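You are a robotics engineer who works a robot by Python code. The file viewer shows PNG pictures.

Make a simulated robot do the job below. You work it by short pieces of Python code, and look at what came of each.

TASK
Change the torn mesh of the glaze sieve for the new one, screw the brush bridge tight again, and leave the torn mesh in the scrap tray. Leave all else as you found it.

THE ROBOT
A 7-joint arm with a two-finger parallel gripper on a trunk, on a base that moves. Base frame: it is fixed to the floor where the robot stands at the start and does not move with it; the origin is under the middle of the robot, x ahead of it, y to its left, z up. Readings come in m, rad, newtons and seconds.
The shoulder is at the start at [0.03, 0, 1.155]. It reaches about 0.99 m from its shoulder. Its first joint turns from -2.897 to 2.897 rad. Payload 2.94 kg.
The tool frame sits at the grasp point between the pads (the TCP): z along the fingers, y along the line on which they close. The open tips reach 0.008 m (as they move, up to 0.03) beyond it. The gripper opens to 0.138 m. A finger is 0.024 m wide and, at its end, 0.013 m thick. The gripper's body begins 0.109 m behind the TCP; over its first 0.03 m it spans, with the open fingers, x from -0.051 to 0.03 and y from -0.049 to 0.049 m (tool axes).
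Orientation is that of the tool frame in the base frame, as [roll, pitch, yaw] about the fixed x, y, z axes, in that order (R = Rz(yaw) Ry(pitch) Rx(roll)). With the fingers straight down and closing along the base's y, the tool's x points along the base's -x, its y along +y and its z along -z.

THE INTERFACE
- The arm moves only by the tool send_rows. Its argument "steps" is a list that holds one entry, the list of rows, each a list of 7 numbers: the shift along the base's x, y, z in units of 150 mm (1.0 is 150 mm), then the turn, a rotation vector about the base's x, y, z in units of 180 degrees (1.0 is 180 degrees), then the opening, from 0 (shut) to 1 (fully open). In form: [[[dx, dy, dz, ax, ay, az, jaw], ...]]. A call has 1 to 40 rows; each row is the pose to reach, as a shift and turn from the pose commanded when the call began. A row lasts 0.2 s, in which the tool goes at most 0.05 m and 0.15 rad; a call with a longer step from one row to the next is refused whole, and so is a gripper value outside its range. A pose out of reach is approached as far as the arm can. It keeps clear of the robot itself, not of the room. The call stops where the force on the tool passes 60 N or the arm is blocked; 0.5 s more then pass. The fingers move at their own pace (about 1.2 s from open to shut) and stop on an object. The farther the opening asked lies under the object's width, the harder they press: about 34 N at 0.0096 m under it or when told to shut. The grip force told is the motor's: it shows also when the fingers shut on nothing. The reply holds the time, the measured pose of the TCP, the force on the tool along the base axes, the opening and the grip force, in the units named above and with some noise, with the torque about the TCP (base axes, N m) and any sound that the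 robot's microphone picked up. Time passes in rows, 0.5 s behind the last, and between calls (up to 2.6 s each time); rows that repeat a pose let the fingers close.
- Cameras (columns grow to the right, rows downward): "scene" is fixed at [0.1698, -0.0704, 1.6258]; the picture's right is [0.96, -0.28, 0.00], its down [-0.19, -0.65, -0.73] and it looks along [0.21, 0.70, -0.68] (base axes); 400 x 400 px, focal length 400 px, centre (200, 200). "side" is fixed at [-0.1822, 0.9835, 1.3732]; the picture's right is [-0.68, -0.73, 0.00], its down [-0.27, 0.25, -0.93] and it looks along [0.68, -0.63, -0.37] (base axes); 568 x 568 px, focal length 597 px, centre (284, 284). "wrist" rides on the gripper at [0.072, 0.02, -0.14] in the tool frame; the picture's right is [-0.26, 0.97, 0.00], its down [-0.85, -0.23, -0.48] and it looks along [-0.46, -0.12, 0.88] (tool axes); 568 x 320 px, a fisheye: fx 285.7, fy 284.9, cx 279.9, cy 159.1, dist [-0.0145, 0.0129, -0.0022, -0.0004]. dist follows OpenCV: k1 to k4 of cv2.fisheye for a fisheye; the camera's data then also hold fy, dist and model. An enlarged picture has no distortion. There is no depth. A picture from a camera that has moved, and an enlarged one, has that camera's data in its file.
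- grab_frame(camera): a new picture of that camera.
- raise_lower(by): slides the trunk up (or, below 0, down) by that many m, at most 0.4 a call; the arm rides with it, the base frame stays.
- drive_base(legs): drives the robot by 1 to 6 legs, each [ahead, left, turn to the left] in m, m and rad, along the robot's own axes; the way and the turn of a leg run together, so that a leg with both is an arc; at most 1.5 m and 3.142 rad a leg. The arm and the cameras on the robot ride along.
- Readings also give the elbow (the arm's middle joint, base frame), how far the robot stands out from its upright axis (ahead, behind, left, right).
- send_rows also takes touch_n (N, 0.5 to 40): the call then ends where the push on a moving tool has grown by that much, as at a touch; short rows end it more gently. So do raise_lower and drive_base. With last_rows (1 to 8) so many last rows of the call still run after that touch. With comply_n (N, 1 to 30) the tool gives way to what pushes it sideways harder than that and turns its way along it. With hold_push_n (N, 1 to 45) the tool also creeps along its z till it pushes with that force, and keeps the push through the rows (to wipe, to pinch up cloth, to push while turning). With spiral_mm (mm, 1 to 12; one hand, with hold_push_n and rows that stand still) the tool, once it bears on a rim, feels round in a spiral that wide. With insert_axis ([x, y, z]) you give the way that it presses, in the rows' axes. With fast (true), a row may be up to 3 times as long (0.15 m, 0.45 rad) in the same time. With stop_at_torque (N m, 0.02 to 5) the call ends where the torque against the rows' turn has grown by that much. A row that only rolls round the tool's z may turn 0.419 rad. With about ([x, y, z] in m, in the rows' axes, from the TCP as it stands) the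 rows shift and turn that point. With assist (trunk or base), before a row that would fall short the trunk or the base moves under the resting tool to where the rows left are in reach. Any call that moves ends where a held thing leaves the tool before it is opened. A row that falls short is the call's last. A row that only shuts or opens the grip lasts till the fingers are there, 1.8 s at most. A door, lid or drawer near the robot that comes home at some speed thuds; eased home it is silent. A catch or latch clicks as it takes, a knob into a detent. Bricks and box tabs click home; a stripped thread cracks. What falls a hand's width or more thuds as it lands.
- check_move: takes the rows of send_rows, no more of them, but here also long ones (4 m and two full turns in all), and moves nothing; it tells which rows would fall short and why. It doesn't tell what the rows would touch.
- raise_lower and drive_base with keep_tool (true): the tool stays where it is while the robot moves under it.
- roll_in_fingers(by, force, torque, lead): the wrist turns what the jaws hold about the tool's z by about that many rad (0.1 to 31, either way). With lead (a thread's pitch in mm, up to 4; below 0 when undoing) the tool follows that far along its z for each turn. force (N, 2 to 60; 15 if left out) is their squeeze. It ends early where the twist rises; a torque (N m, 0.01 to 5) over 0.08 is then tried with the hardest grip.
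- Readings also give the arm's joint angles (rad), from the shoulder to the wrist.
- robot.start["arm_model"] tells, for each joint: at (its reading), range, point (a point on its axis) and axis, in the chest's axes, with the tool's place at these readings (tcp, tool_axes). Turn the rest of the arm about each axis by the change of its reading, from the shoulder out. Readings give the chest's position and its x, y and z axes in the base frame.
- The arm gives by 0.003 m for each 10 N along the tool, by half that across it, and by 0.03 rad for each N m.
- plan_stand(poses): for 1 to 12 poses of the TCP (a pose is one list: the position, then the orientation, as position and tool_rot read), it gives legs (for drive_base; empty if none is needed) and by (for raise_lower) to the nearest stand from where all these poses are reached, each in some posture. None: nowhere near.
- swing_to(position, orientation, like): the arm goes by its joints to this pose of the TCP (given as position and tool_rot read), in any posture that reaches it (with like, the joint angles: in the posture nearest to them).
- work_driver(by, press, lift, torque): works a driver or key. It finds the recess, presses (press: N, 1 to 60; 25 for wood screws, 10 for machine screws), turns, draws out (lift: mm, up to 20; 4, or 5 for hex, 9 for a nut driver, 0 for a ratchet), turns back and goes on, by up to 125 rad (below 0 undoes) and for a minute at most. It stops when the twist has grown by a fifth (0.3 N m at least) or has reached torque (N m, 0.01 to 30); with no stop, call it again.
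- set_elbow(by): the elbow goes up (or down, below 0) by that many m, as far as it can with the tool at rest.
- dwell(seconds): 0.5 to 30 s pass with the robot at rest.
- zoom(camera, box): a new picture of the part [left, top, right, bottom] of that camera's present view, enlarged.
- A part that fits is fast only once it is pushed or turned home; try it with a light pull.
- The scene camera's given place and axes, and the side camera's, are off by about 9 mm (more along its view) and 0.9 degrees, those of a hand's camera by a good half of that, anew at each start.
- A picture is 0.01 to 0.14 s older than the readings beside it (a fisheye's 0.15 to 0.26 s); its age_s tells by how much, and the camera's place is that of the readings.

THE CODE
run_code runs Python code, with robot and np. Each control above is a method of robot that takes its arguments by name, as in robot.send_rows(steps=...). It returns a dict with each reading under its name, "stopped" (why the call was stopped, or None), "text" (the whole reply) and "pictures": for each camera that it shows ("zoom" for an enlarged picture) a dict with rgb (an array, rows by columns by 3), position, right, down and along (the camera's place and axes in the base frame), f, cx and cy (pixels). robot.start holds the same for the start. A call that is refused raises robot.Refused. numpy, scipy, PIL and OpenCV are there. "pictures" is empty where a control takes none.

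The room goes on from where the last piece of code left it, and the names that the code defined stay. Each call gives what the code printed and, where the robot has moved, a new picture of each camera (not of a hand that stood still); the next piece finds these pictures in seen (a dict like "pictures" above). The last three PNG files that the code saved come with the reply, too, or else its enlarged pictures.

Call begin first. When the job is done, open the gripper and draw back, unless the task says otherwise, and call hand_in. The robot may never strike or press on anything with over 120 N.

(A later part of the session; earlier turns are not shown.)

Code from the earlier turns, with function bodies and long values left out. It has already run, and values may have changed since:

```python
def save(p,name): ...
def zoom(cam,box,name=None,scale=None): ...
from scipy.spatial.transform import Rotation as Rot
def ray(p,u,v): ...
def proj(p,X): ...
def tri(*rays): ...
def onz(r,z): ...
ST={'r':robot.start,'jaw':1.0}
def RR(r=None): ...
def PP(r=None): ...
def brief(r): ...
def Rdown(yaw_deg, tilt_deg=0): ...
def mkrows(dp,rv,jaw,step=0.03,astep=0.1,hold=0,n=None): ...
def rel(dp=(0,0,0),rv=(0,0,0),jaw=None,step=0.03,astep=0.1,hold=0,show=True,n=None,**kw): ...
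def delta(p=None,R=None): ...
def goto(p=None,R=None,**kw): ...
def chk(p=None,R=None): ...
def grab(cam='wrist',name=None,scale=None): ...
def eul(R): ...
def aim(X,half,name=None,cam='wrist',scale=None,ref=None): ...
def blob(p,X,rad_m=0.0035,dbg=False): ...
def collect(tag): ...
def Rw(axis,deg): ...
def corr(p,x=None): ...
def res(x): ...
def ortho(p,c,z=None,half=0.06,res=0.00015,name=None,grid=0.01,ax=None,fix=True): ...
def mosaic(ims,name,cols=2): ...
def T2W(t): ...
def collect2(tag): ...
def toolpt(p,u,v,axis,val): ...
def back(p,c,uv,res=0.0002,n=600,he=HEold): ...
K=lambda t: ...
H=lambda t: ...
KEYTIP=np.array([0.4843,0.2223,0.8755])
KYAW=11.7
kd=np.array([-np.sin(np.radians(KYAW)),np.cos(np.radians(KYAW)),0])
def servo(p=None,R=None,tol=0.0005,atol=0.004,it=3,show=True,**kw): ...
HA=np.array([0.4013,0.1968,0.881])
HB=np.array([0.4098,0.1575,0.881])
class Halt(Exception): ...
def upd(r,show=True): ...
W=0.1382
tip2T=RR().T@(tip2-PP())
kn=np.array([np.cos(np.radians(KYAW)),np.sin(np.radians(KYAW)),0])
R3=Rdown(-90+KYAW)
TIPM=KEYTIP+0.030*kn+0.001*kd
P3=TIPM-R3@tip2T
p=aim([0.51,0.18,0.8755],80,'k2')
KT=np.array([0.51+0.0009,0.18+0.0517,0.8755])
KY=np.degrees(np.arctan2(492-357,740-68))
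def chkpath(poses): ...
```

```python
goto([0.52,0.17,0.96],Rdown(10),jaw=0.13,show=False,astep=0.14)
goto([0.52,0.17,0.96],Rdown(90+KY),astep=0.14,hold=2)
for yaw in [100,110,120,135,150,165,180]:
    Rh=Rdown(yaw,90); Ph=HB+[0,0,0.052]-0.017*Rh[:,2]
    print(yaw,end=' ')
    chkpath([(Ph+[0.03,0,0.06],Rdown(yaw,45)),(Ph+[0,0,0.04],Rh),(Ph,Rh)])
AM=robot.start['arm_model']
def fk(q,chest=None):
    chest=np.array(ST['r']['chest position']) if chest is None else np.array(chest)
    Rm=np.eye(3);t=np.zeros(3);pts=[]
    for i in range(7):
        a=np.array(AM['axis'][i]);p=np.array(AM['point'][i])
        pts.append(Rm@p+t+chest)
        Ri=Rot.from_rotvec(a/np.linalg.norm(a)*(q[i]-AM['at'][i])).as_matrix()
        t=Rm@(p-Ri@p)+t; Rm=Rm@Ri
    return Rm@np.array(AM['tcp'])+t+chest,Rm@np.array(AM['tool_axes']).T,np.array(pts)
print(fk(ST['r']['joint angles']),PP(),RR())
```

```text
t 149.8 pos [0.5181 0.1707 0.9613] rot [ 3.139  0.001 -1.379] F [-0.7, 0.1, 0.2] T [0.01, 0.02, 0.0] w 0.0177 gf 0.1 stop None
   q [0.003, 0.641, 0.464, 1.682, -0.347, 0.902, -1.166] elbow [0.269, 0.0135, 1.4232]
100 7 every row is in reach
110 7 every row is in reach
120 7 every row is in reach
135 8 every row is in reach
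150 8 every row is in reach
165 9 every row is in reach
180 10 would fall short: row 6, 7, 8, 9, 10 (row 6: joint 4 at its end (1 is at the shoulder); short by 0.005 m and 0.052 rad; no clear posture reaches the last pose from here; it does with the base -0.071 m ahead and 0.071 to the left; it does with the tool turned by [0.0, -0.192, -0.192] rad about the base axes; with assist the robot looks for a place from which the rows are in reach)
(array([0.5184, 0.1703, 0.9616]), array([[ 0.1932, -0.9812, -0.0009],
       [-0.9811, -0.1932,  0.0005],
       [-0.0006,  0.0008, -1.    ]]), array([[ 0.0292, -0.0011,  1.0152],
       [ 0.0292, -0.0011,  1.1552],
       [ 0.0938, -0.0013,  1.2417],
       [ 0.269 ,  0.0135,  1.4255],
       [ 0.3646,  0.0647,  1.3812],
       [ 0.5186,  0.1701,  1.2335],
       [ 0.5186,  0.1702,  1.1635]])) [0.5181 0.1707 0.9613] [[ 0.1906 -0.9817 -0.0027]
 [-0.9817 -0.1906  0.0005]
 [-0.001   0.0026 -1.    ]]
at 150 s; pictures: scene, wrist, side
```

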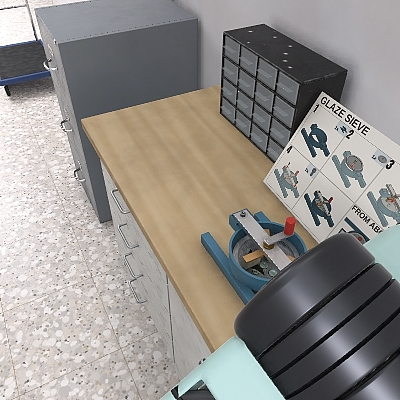

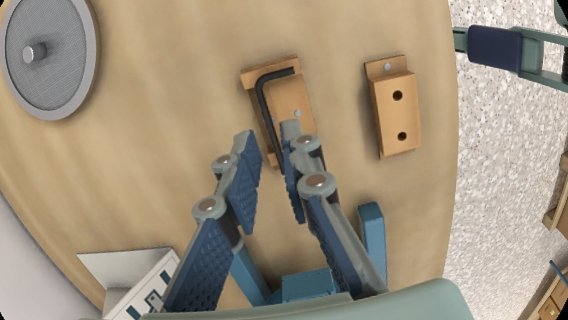

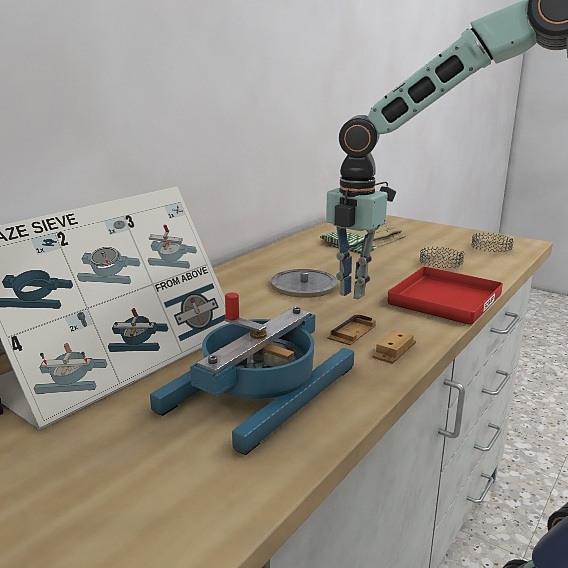

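```python
YH=155
Rh=Rdown(YH,90); Ph=HB+[0,0,0.067+0.005]-0.017*Rh[:,2]-0.001*Rh[:,1]
goto(Ph+[0.03,0,0.05],Rdown(YH,45),jaw=0.0075/W,hold=0)
goto(Ph+[0,0,0.03],Rh,hold=2)
servo(Ph,Rh)
p=aim(HB,70,'a',scale=1.5); q=aim(HB+[0,0,0.04],60,'b',cam='side',scale=1.5);
print(proj(corr(p),HB)*1.5)
```

```text
t 152.9 pos [0.4274 0.1658 1.003 ] rot [-3.141 -0.789 -0.432] F [0.2, -0.2, 0.5] T [-0.01, -0.01, 0.0] w 0.0074 gf 0.0 stop None
   q [-0.55, 0.314, 0.314, 2.358, -1.414, 0.855, -0.674] elbow [0.1479, 0.0857, 1.4872]
t 154.9 pos [0.3924 0.1649 0.9826] rot [-0.513 -1.568 -3.064] F [0.1, -0.2, -0.8] T [-0.03, 0.03, -0.01] w 0.0074 gf 0.1 stop None
   q [-1.005, 0.972, 0.164, 2.307, -1.587, 1.712, 0.129] elbow [0.1943, 0.2678, 1.3298]
t 157.1 pos [0.3942 0.1655 0.9523] rot [ 2.916 -1.568 -0.212] F [-0.4, -0.5, 0.7] T [0.0, 0.04, -0.02] w 0.0074 gf 0.0 stop None
   q [-1.011, 1.063, 0.152, 2.258, -1.595, 1.707, 0.169] elbow [0.1995, 0.2824, 1.299]
   err mm [0.6154 0.0908 0.7   ] deg [-0.0336 -0.1567  0.0722]
[359.3318 387.9018]
at 157 s; pictures: scene, wrist, side, a.png, b.png
```

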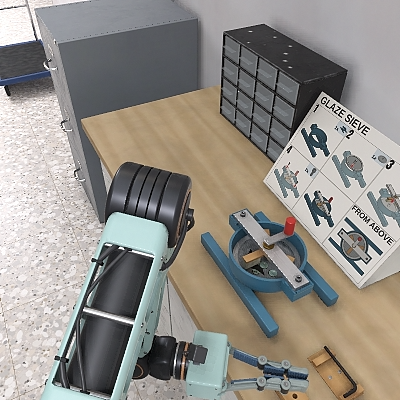

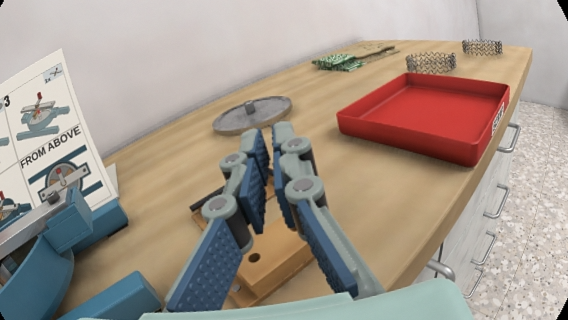

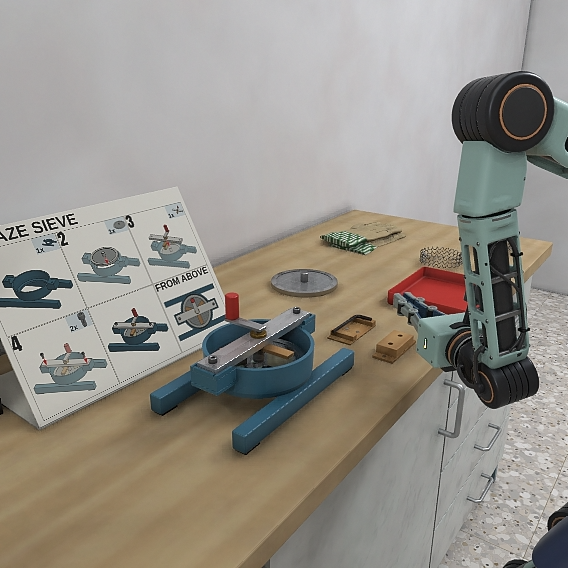

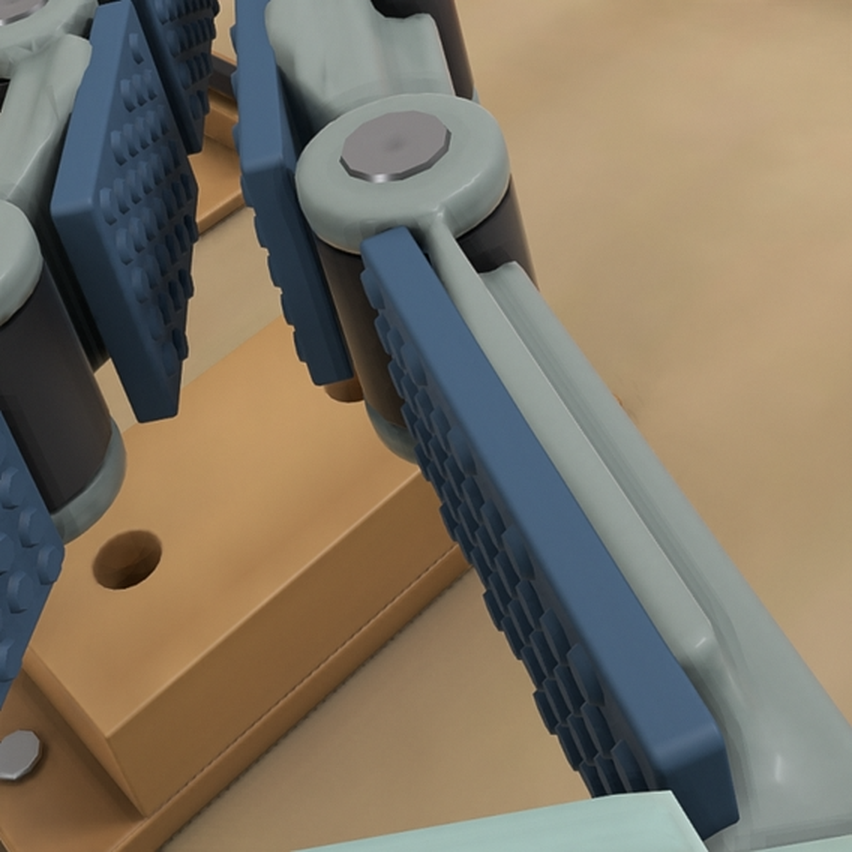

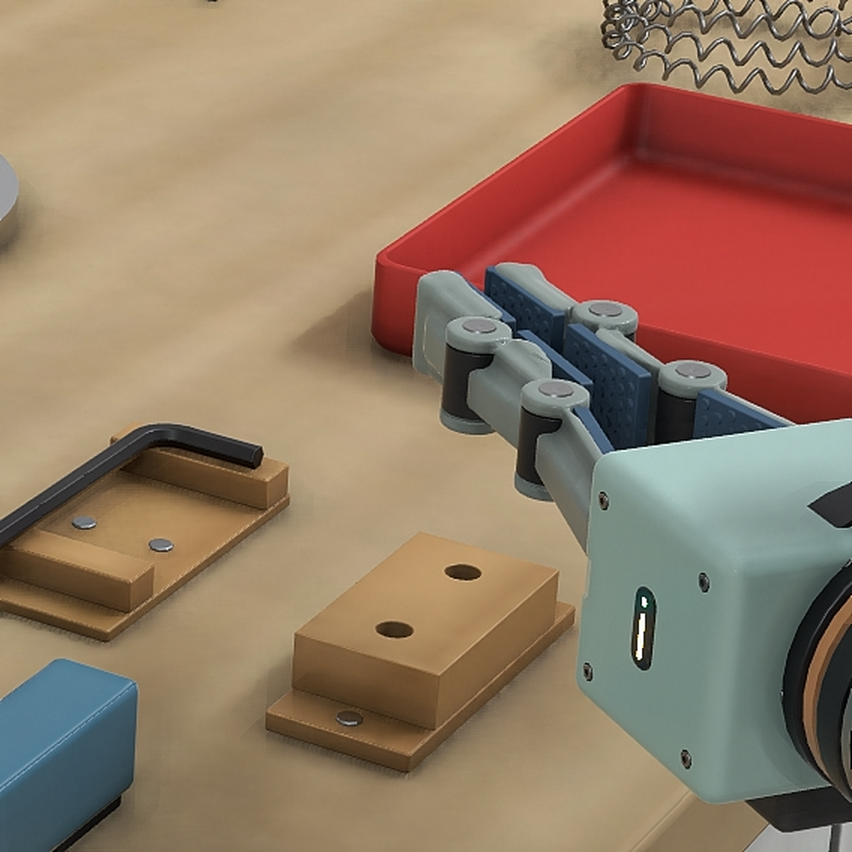

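```python
hA=onz(ray(corr(p),127/1.5,560/1.5),0.881); print(hA,hA-HA)
HB_h=HB+(hA-HA)
goto(Ph+[0,0,0.04],Rh,show=False)
goto(Ph+[0.03,0,0.05],Rdown(YH,45),show=False)
kd3=np.array([-np.sin(np.radians(KY)),np.cos(np.radians(KY)),0])
G3=KT-0.065*kd3; R3=Rdown(90+KY); P3=G3+[0,0,0.017]-0.001*R3[:,1]
goto(P3+[0,0,0.06],R3,jaw=0.016/W,hold=1,show=False)
servo(P3+[0,0,0.022],R3)
p=aim(G3,70,'a',scale=1.5); aim(G3+[0,0,0.01],40,'b',cam='side',scale=1.5);
print(proj(corr(p),G3)*1.5,proj(corr(p),G3-0.015*kd3)*1.5)
```

```text
[0.4031 0.1967 0.881 ] [ 0.0018 -0.0001  0.    ]
t 165.4 pos [0.5253 0.1674 0.9153] rot [-3.137 -0.003 -1.372] F [0.3, -0.1, -0.8] T [0.03, -0.01, 0.01] w 0.0158 gf 0.0 stop None
   q [-0.024, 0.723, 0.419, 1.684, -0.382, 0.813, -1.155] elbow [0.2917, 0.0223, 1.4043]
   err mm [-0.6173  0.7702 -0.8   ] deg [ 0.1166  0.2919 -0.0315]
[369.9649 473.7945] [336.4099 360.4611]
at 165 s; pictures: scene, wrist, side, a.png, b.png
```

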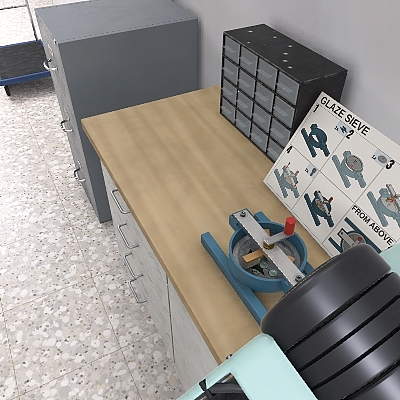

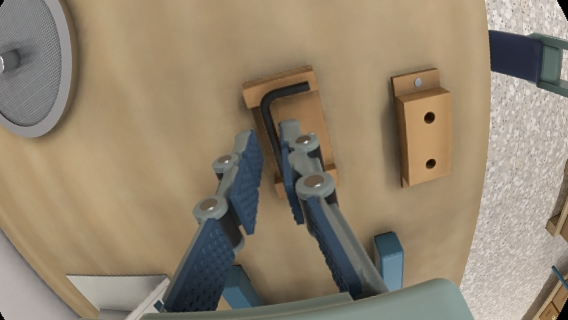

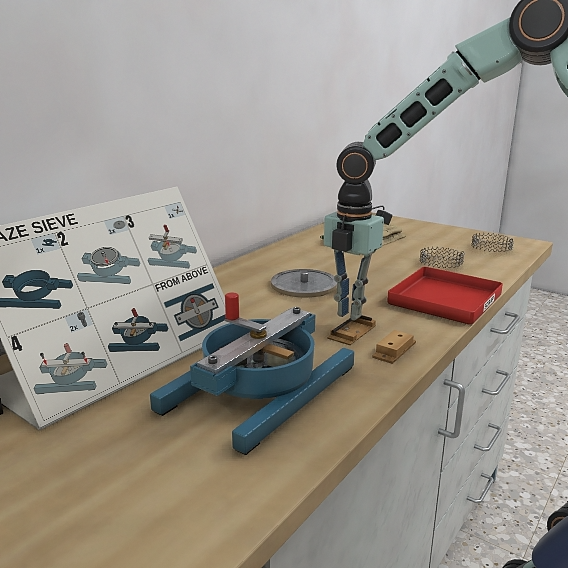

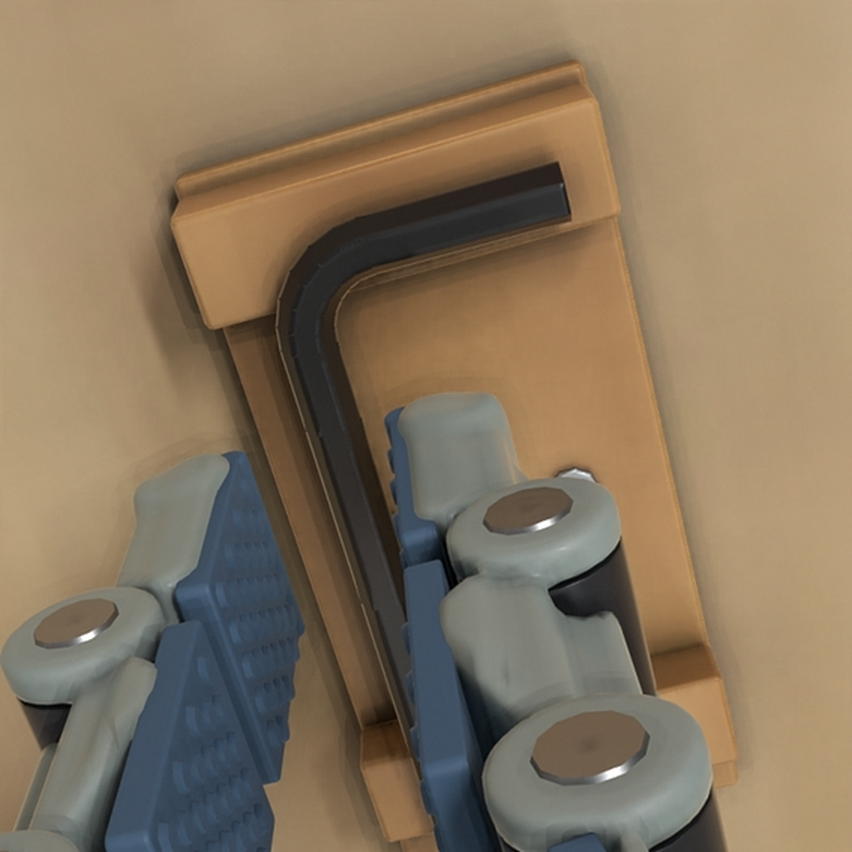

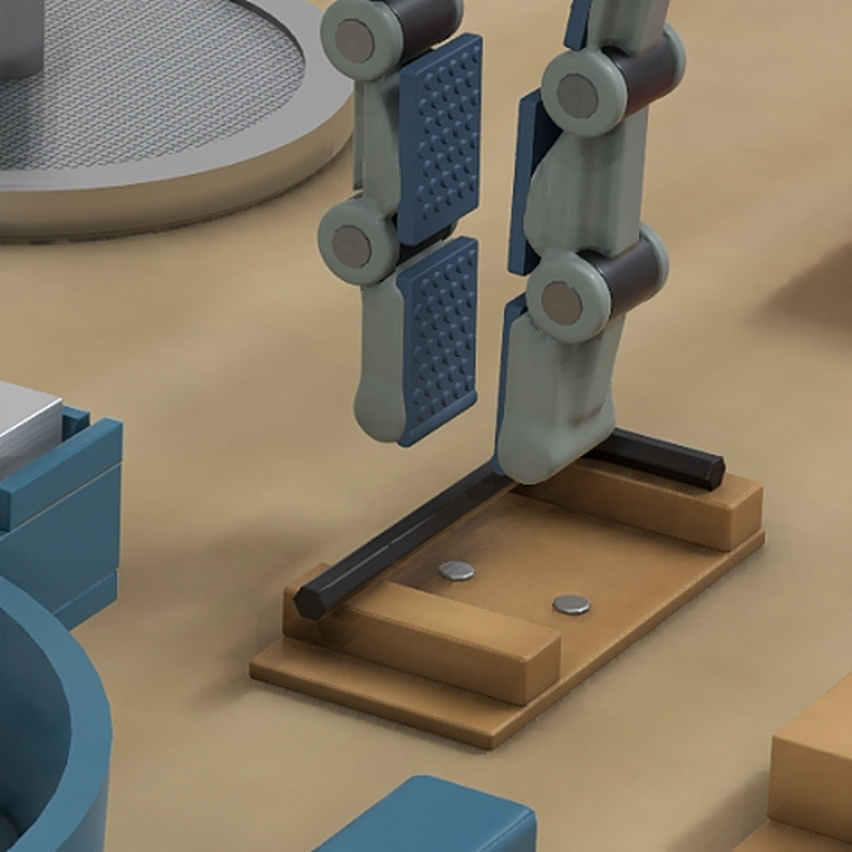

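```python
P3b=P3-0.002*R3[:,1]
dp,_=delta(P3b+[0,0,0.008]); rel(dp,step=0.003,hold=2)
dp,_=delta(P3b+[0,0,-0.003]); rel(dp,step=0.001,touch_n=2.0)
rel([0,0,0.0008],jaw=0.0095/W,hold=2,show=False)
rel(jaw=0.0022/W,hold=4)
KEYPICK2=(PP(),RR())
p=aim(G3,70,'a',scale=1.5); aim(G3+[0,0,0.01],40,'b',cam='side',scale=1.5);
print(RR().T@(KT-PP()))
```

```text
t 166.9 pos [0.5269 0.1699 0.8992] rot [-3.137 -0.003 -1.37 ] F [0.7, -0.5, 1.0] T [0.04, 0.04, -0.04] w 0.0158 gf 0.1 stop None
   q [-0.037, 0.754, 0.407, 1.677, -0.394, 0.789, -1.145] elbow [0.2985, 0.022, 1.3932]
t 169.3 pos [0.5273 0.1694 0.8933] rot [-3.139 -0.003 -1.372] F [0.4, -1.6, 0.3] T [0.0, -0.01, -0.03] w 0.0158 gf 0.1 stop stopped in row 9: the force on the tool changed by as much as was asked; the commanded pose now lies on the row's line, as far along as the tool got
   q [-0.038, 0.764, 0.401, 1.681, -0.4, 0.777, -1.143] elbow [0.2989, 0.0262, 1.3923]
t 171.8 pos [0.5272 0.1694 0.8938] rot [-3.137 -0.003 -1.372] F [1.2, 0.1, 0.6] T [-0.01, -0.02, 0.04] w 0.0072 gf 33.8 stop None
   q [-0.038, 0.763, 0.401, 1.681, -0.4, 0.778, -1.143] elbow [0.2989, 0.0262, 1.3923]
[-0.0643  0.0038  0.0181]
at 172 s; pictures: scene, wrist, side, a.png, b.png
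```

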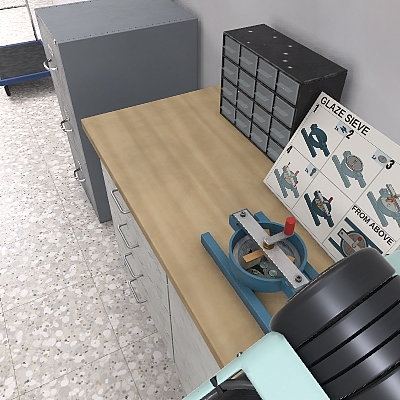

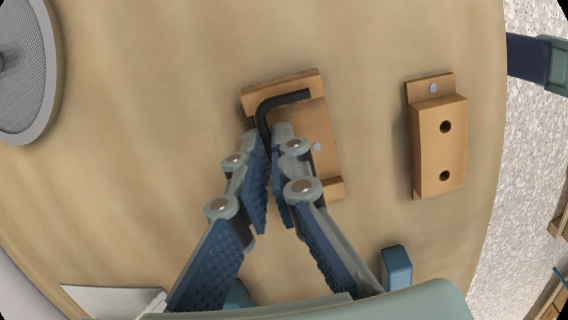

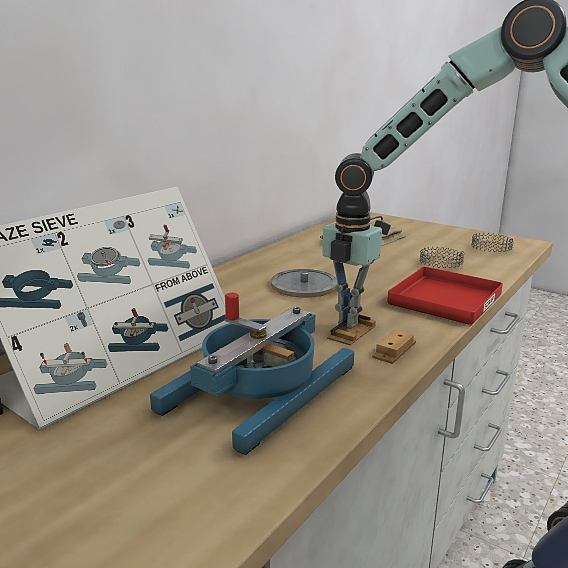

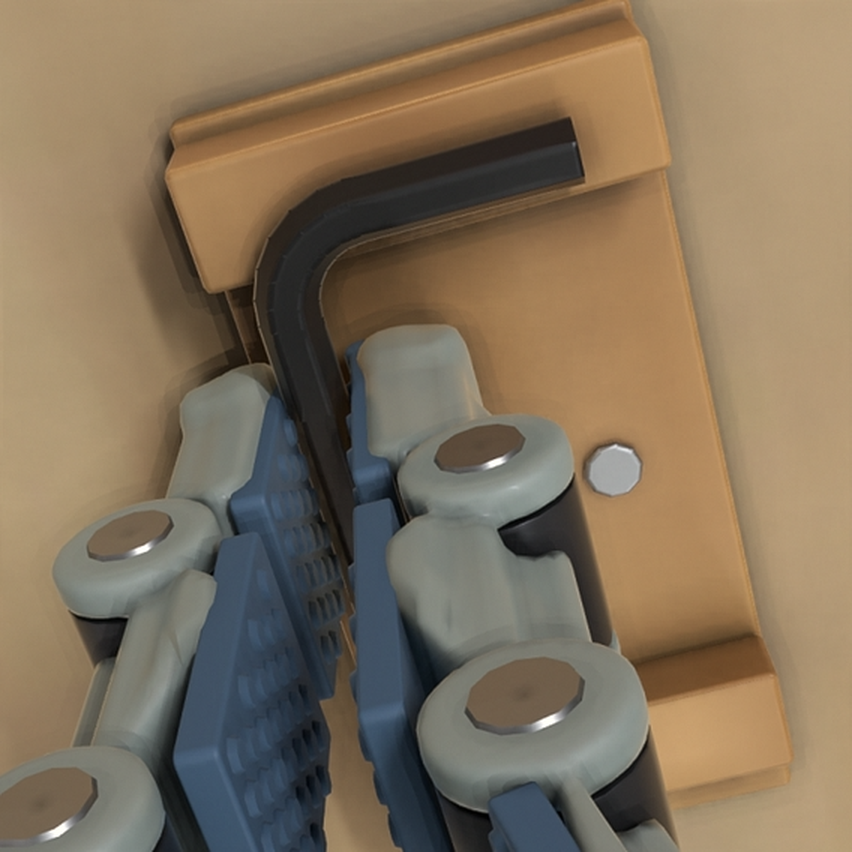

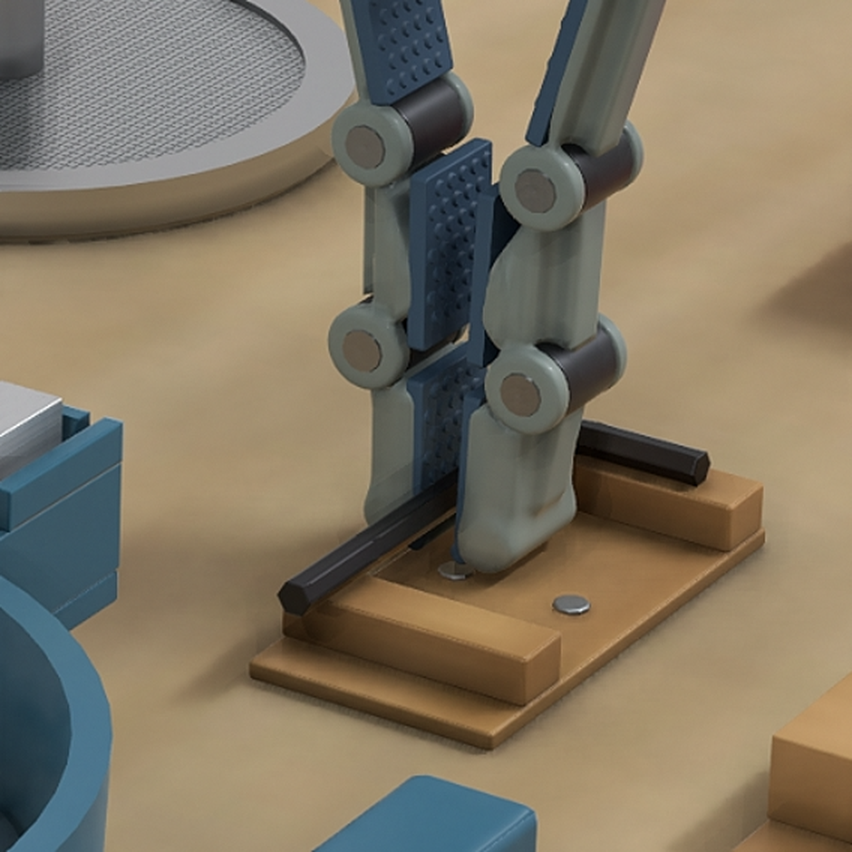

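```python
rel([0,0,0.004],step=0.002,hold=2)
a0=aim(T2W([0.012,0.005,0.018]),50)
upd(robot.dwell(seconds=10))
a1=aim(T2W([0.012,0.005,0.018]),50)
mosaic([a0['rgb'],a1['rgb']],'a')
aim(G3+[0,0,0.01],40,'b',cam='side',scale=1.5);
```

```text
t 172.7 pos [0.5272 0.1703 0.8976] rot [-3.139 -0.003 -1.372] F [0.0, -0.1, -0.1] T [0.03, 0.04, -0.01] w 0.0072 gf 33.8 stop None
   q [-0.035, 0.756, 0.407, 1.679, -0.396, 0.787, -1.145] elbow [0.2993, 0.0217, 1.3909]
t 182.7 pos [0.5273 0.1704 0.8975] rot [-3.137 -0.003 -1.372] F [0.1, 0.0, 0.0] T [0.02, 0.0, -0.01] w 0.0072 gf 34.4 stop None
   q [-0.035, 0.756, 0.405, 1.679, -0.396, 0.787, -1.145] elbow [0.2993, 0.0217, 1.3909]
at 183 s; pictures: scene, wrist, side, a.png, b.png
```

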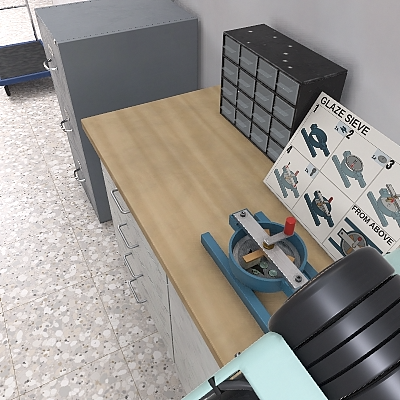

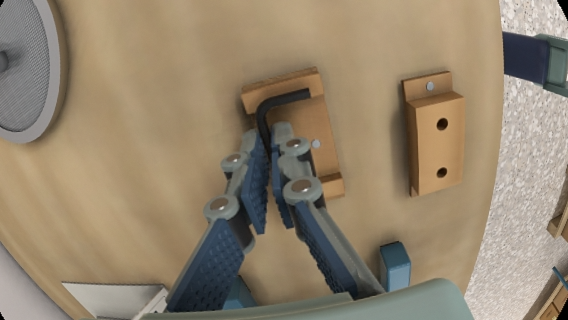

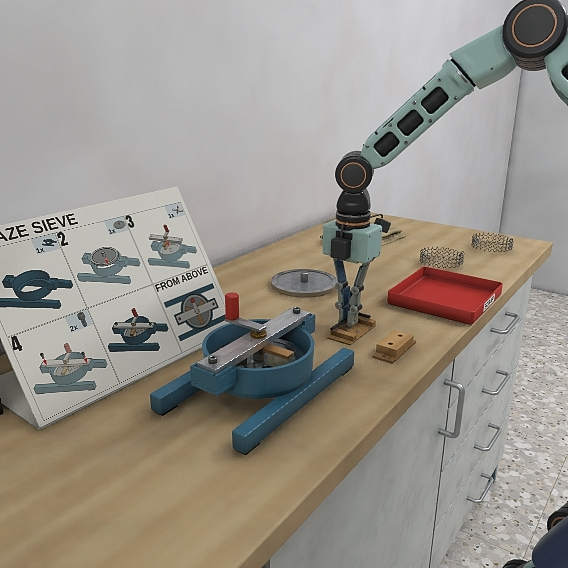

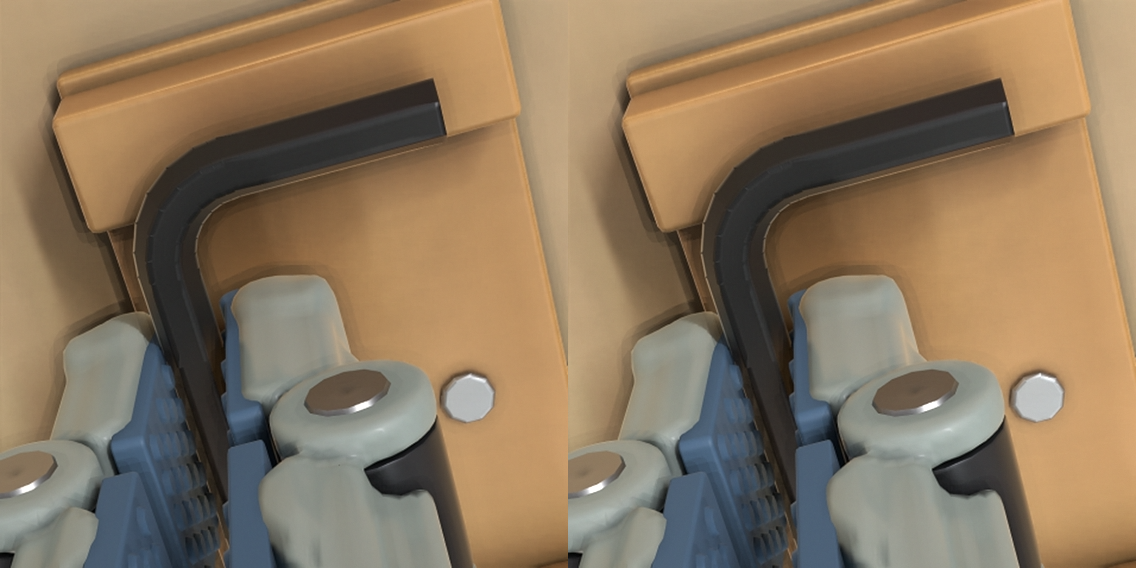

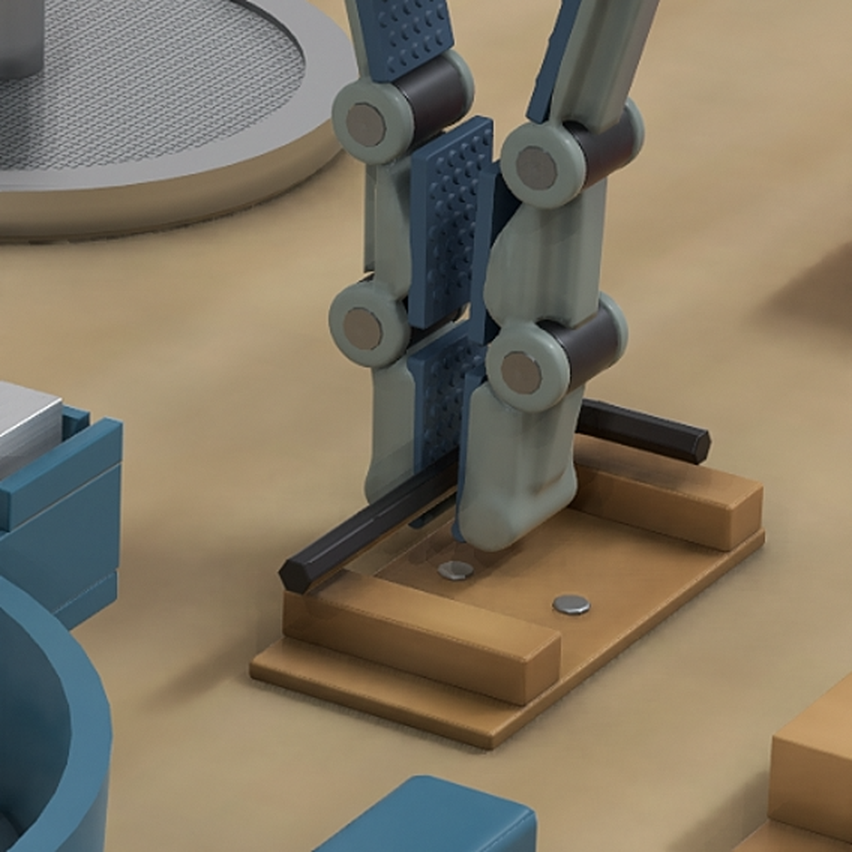

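```python
tipT=np.array([-0.0645,0.001,0.018])
rel([0,0,0.045],step=0.012,show=False)
goto([0.47,0.165,0.975],Rdown(130,35),step=0.015,astep=0.06,hold=1)
Ph=HB_h+[0,0,0.004]-Rh@tipT
goto(Ph+[0.01,0,0.02],Rdown(YH,70),step=0.015,astep=0.06,hold=0,show=False)
goto(Ph+[0,0,0.012],Rh,step=0.015,astep=0.06,hold=2)
servo(Ph,Rh)
p=aim(HB,50,'a',scale=1.5); q=aim(HB+[0,0,0.03],40,'b',cam='side',scale=1.5); aim(HB+[0,0,0.03],35,'c',cam='scene',scale=1.5)
print(proj(corr(p),HB_h)*1.5,proj(corr(p),T2W(tipT))*1.5)
```

```text
t 187.0 pos [0.4695 0.1645 0.9745] rot [ 3.135 -0.608 -0.872] F [-0.4, 0.0, -0.3] T [0.01, 0.02, -0.01] w 0.0072 gf 33.5 stop None
   q [-0.478, 0.513, 0.262, 1.979, -0.962, 0.956, -0.859] elbow [0.2119, 0.1018, 1.4522]
t 191.7 pos [0.3948 0.1644 0.9627] rot [ 2.448 -1.565  0.261] F [0.7, -0.1, -0.3] T [0.0, 0.02, 0.0] w 0.0072 gf 34.4 stop None
   q [-1.096, 1.016, 0.068, 2.285, -1.571, 1.625, 0.154] elbow [0.1734, 0.2867, 1.3122]
t 193.8 pos [0.3956 0.1662 0.9513] rot [ 1.488 -1.566  1.22 ] F [0.2, -0.1, 0.1] T [-0.02, 0.0, 0.01] w 0.0072 gf 33.2 stop None
   q [-1.1, 1.059, 0.065, 2.257, -1.569, 1.628, 0.168] elbow [0.1776, 0.2949, 1.301]
   err mm [ 0.1241 -0.2428 -1.8   ] deg [ 0.2579 -0.0948 -0.157 ]
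[330.1039 392.3264] [317.748  349.2897]
at 194 s; pictures: scene, wrist, side, a.png, b.png, c.png
```

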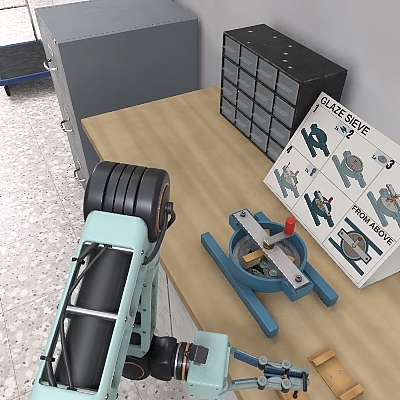

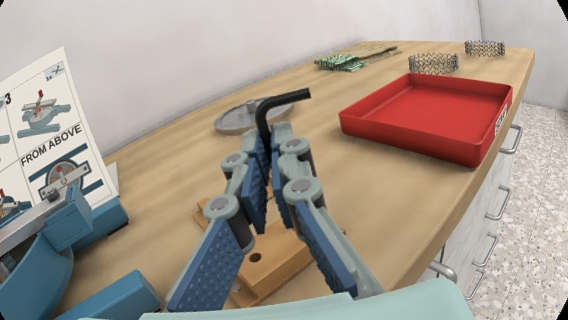

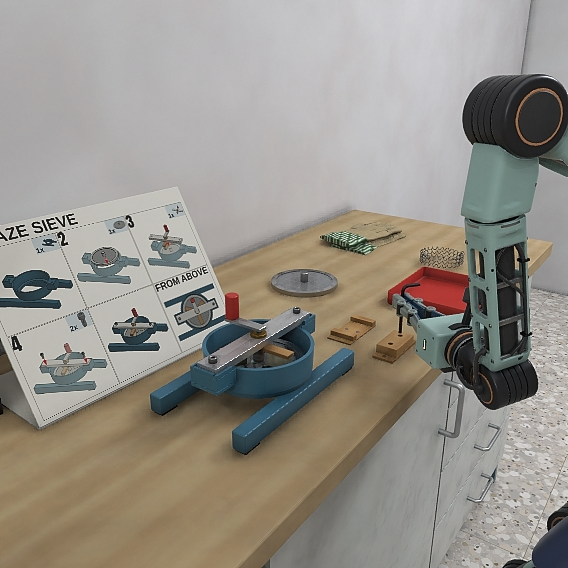

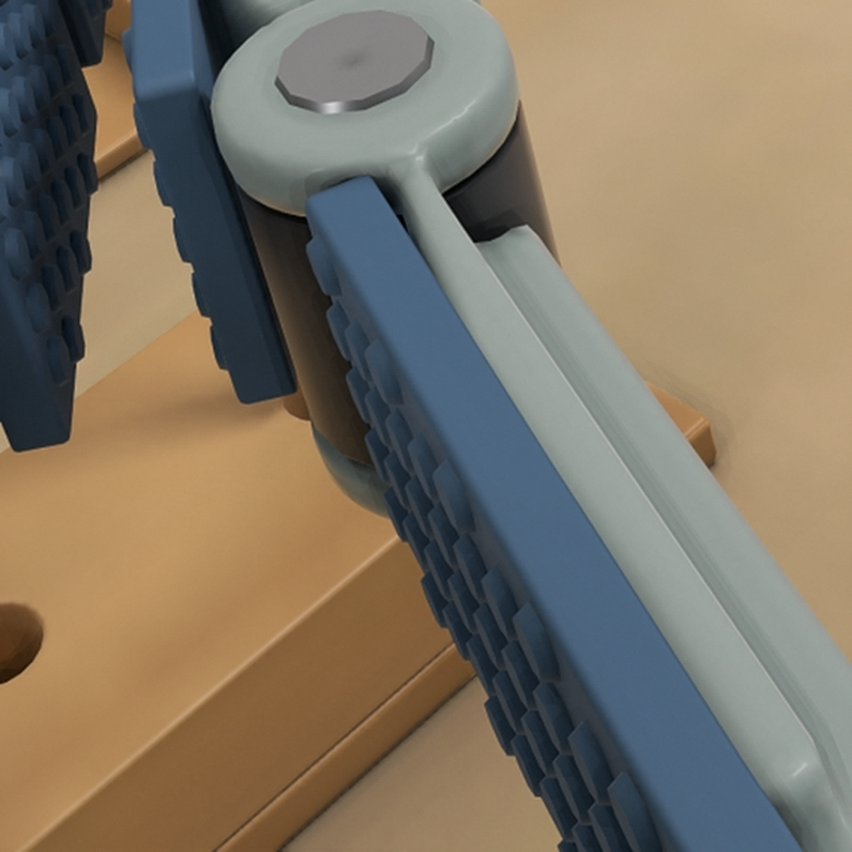

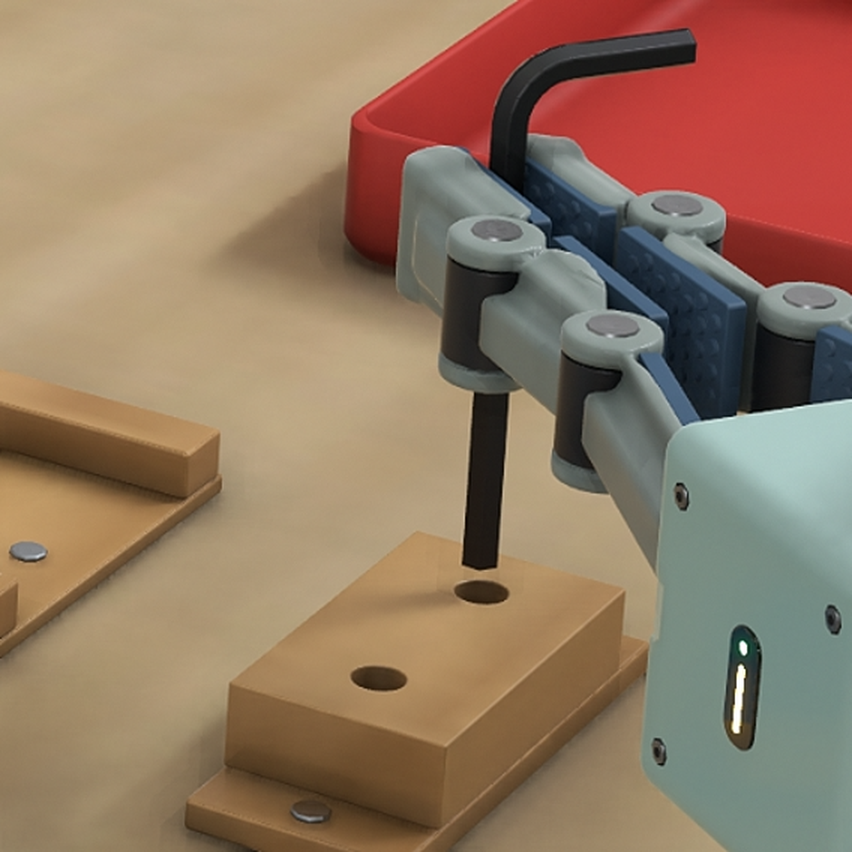

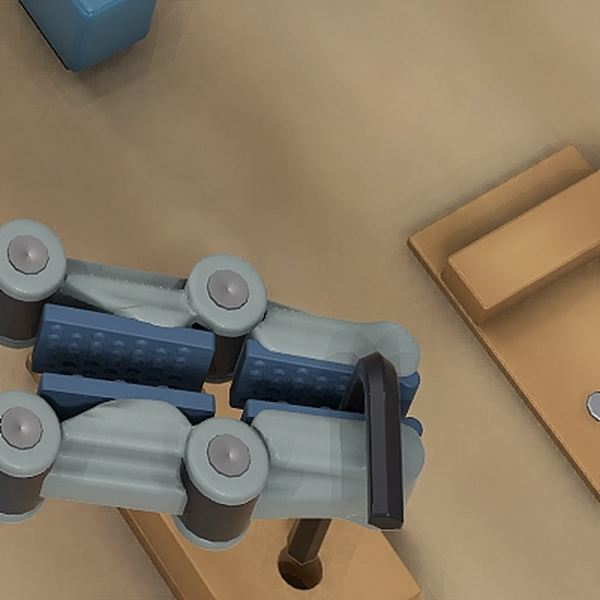

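```python
r=rel([0,0,-0.026],step=0.001,touch_n=3.0)
print(T2W(tipT))
q=aim(HB+[0,0,0.03],40,'b',cam='side',scale=1.5); aim(HB+[0,0,0.03],35,'c',cam='scene',scale=1.5);
```

```text
t 196.1 pos [0.3959 0.1655 0.9437] rot [ 1.427 -1.567  1.283] F [-0.5, 0.2, -0.9] T [0.0, -0.03, -0.01] w 0.0072 gf 33.4 stop stopped in row 9: the force on the tool changed by as much as was asked; the commanded pose now lies on the row's line, as far along as the tool got
   q [-1.101, 1.079, 0.063, 2.244, -1.567, 1.628, 0.173] elbow [0.1814, 0.2985, 1.2932]
[0.4118 0.1568 0.8792]
at 196 s; pictures: scene, wrist, side, b.png, c.png
```

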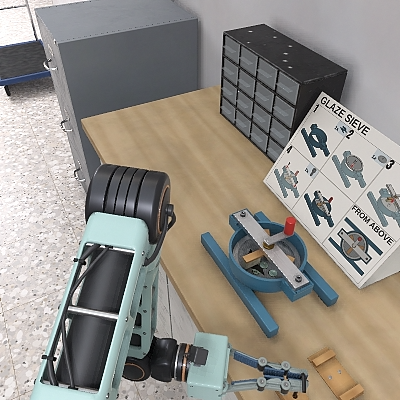

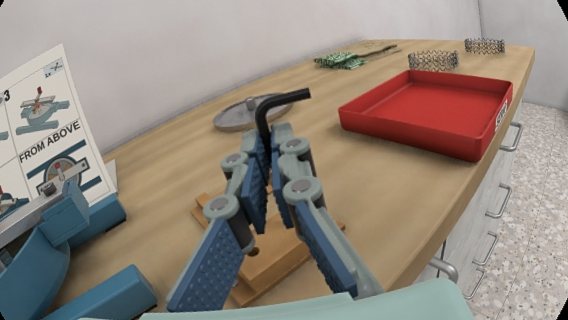

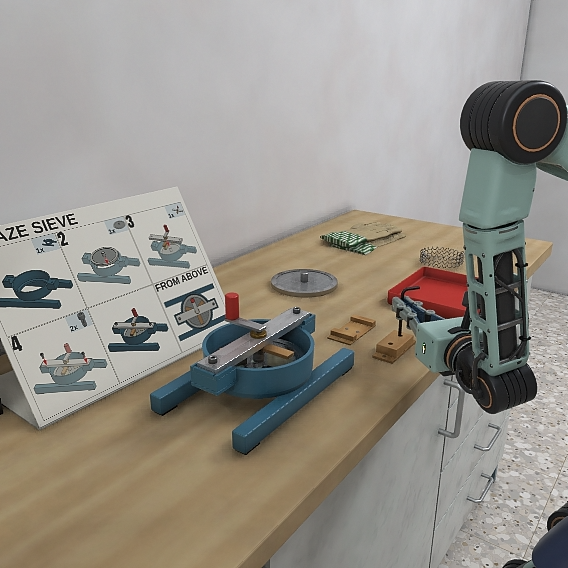

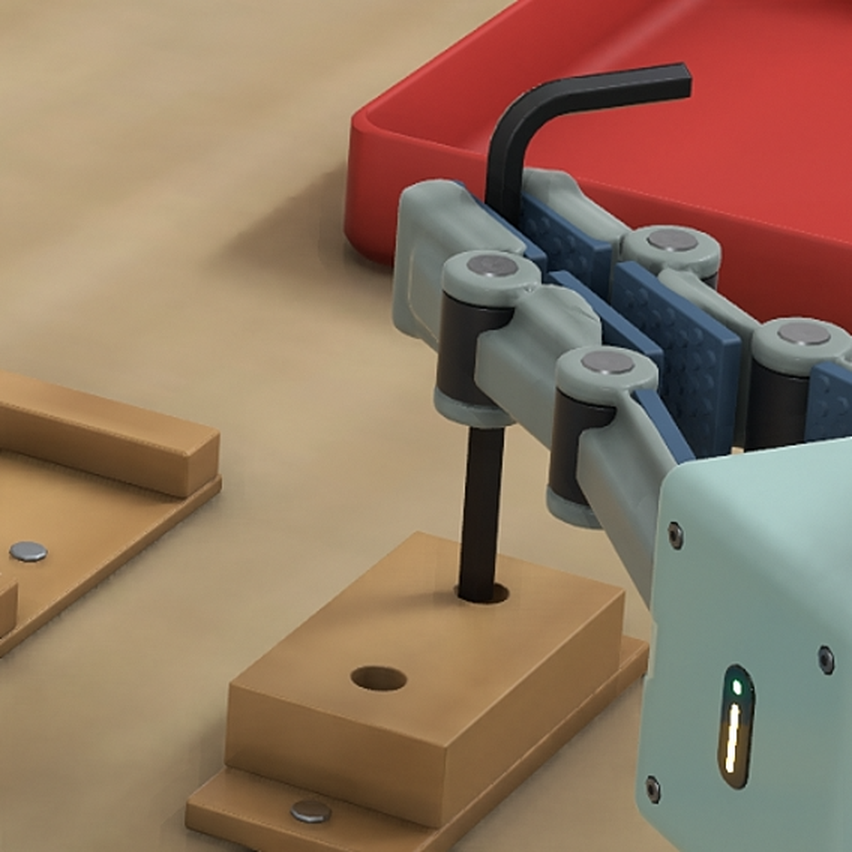

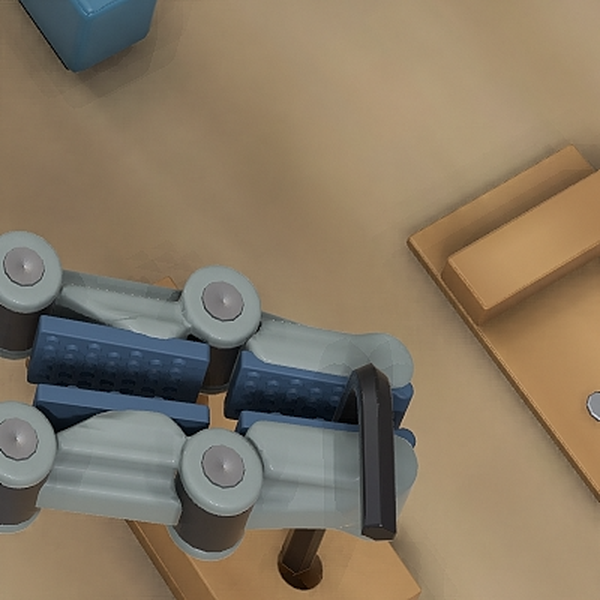

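```python
p0=PP()
rel([0.0002,-0.0017,0.002],hold=2)
r=rel([0,0,-0.024],step=0.001,touch_n=3.0)
print(T2W(tipT),PP()-p0)
q=aim(HB+[0,0,0.03],40,'b',cam='side',scale=1.5); aim(HB+[0,0,0.03],35,'c',cam='scene',scale=1.5);
```

```text
t 196.8 pos [0.3951 0.1643 0.9476] rot [ 1.541 -1.564  1.168] F [0.7, -0.8, -0.9] T [-0.01, 0.0, 0.02] w 0.0072 gf 33.9 stop None
   q [-1.1, 1.072, 0.063, 2.253, -1.567, 1.627, 0.176] elbow [0.1803, 0.2974, 1.2955]
t 201.5 pos [0.3959 0.1637 0.9288] rot [ 1.399 -1.565  1.311] F [-0.1, 0.2, 0.6] T [-0.02, -0.02, -0.01] w 0.0072 gf 33.5 stop stopped in row 21: the force on the tool changed by as much as was asked; the commanded pose now lies on the row's line, as far along as the tool got
   q [-1.101, 1.127, 0.058, 2.218, -1.571, 1.625, 0.197] elbow [0.1814, 0.3063, 1.2779]
[0.4117 0.1549 0.8643] [ 0.     -0.0018 -0.0149]
at 202 s; pictures: scene, wrist, side, b.png, c.png
```

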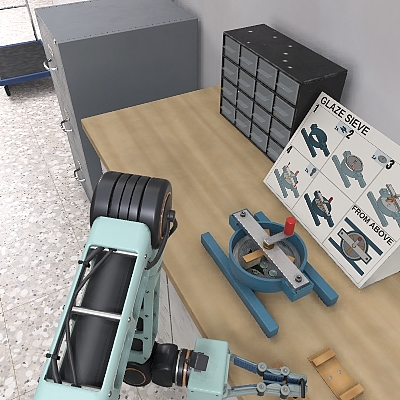

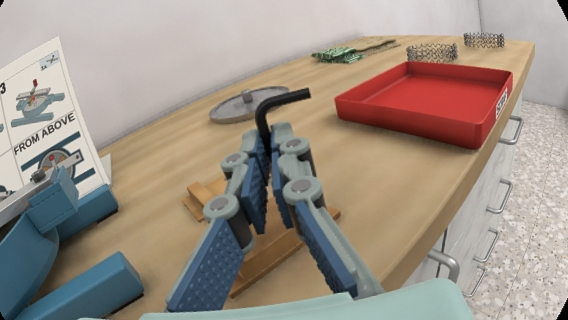

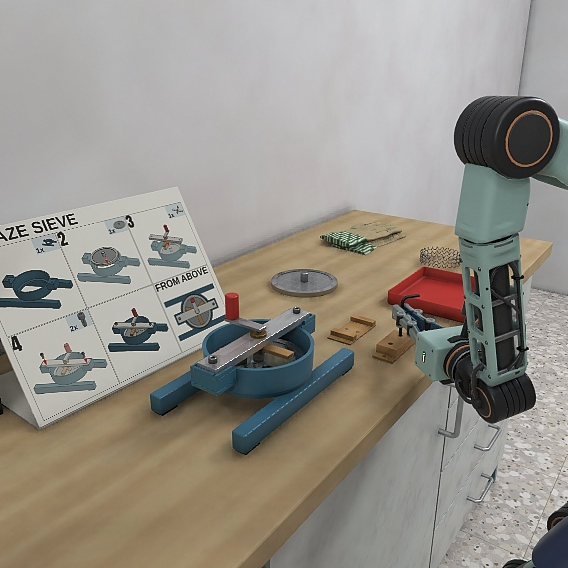

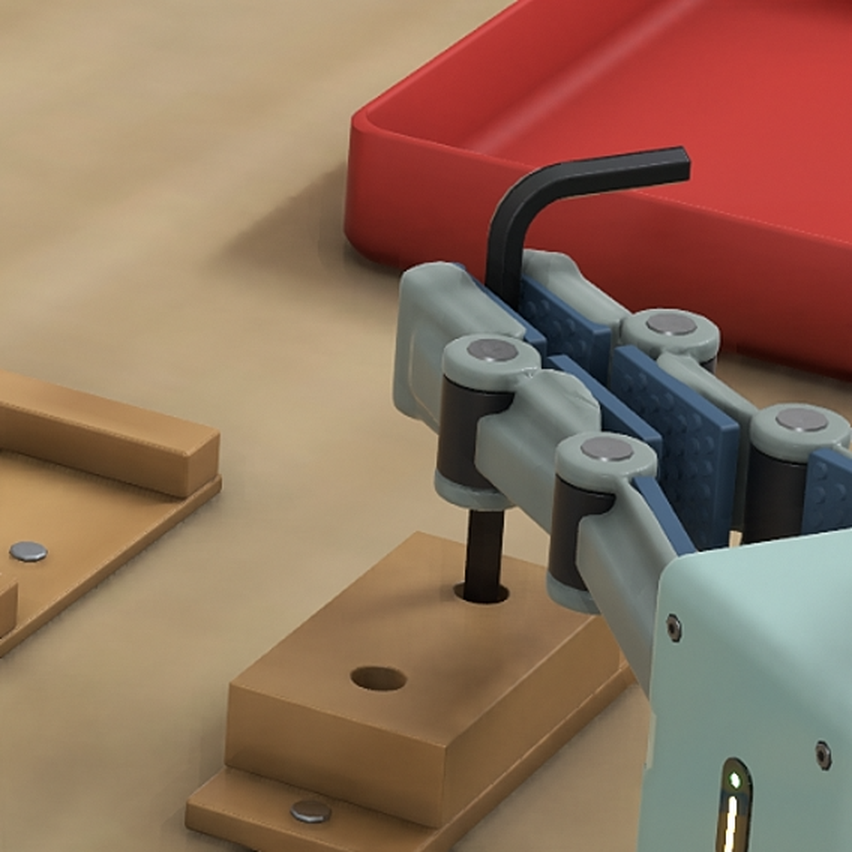

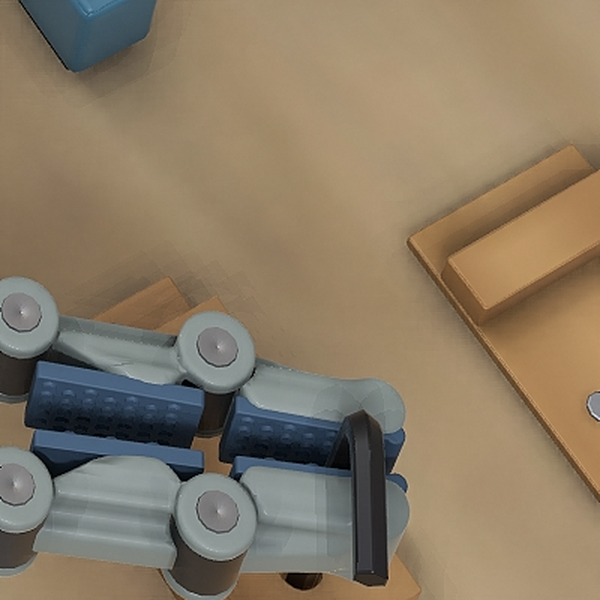

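```python
KEYSTAND=(PP(),RR())
for w in [0.011,0.015,0.019,0.023,0.027,0.032,0.04]:
    rel(jaw=w/W,hold=1,show=False)
brief(ST['r'])
q=aim(HB+[0,0,0.03],40,'b',cam='side',scale=1.5); aim(HB+[0,0,0.03],35,'c',cam='scene',scale=1.5);
```

```text
t 206.5 pos [0.3958 0.1637 0.9287] rot [ 1.429 -1.566  1.279] F [0.7, 0.0, 0.1] T [0.02, 0.02, -0.01] w 0.0399 gf 0.0 stop None
   q [-1.101, 1.127, 0.058, 2.218, -1.571, 1.625, 0.197] elbow [0.1814, 0.3063, 1.2779]
at 207 s; pictures: scene, wrist, side, b.png, c.png
```

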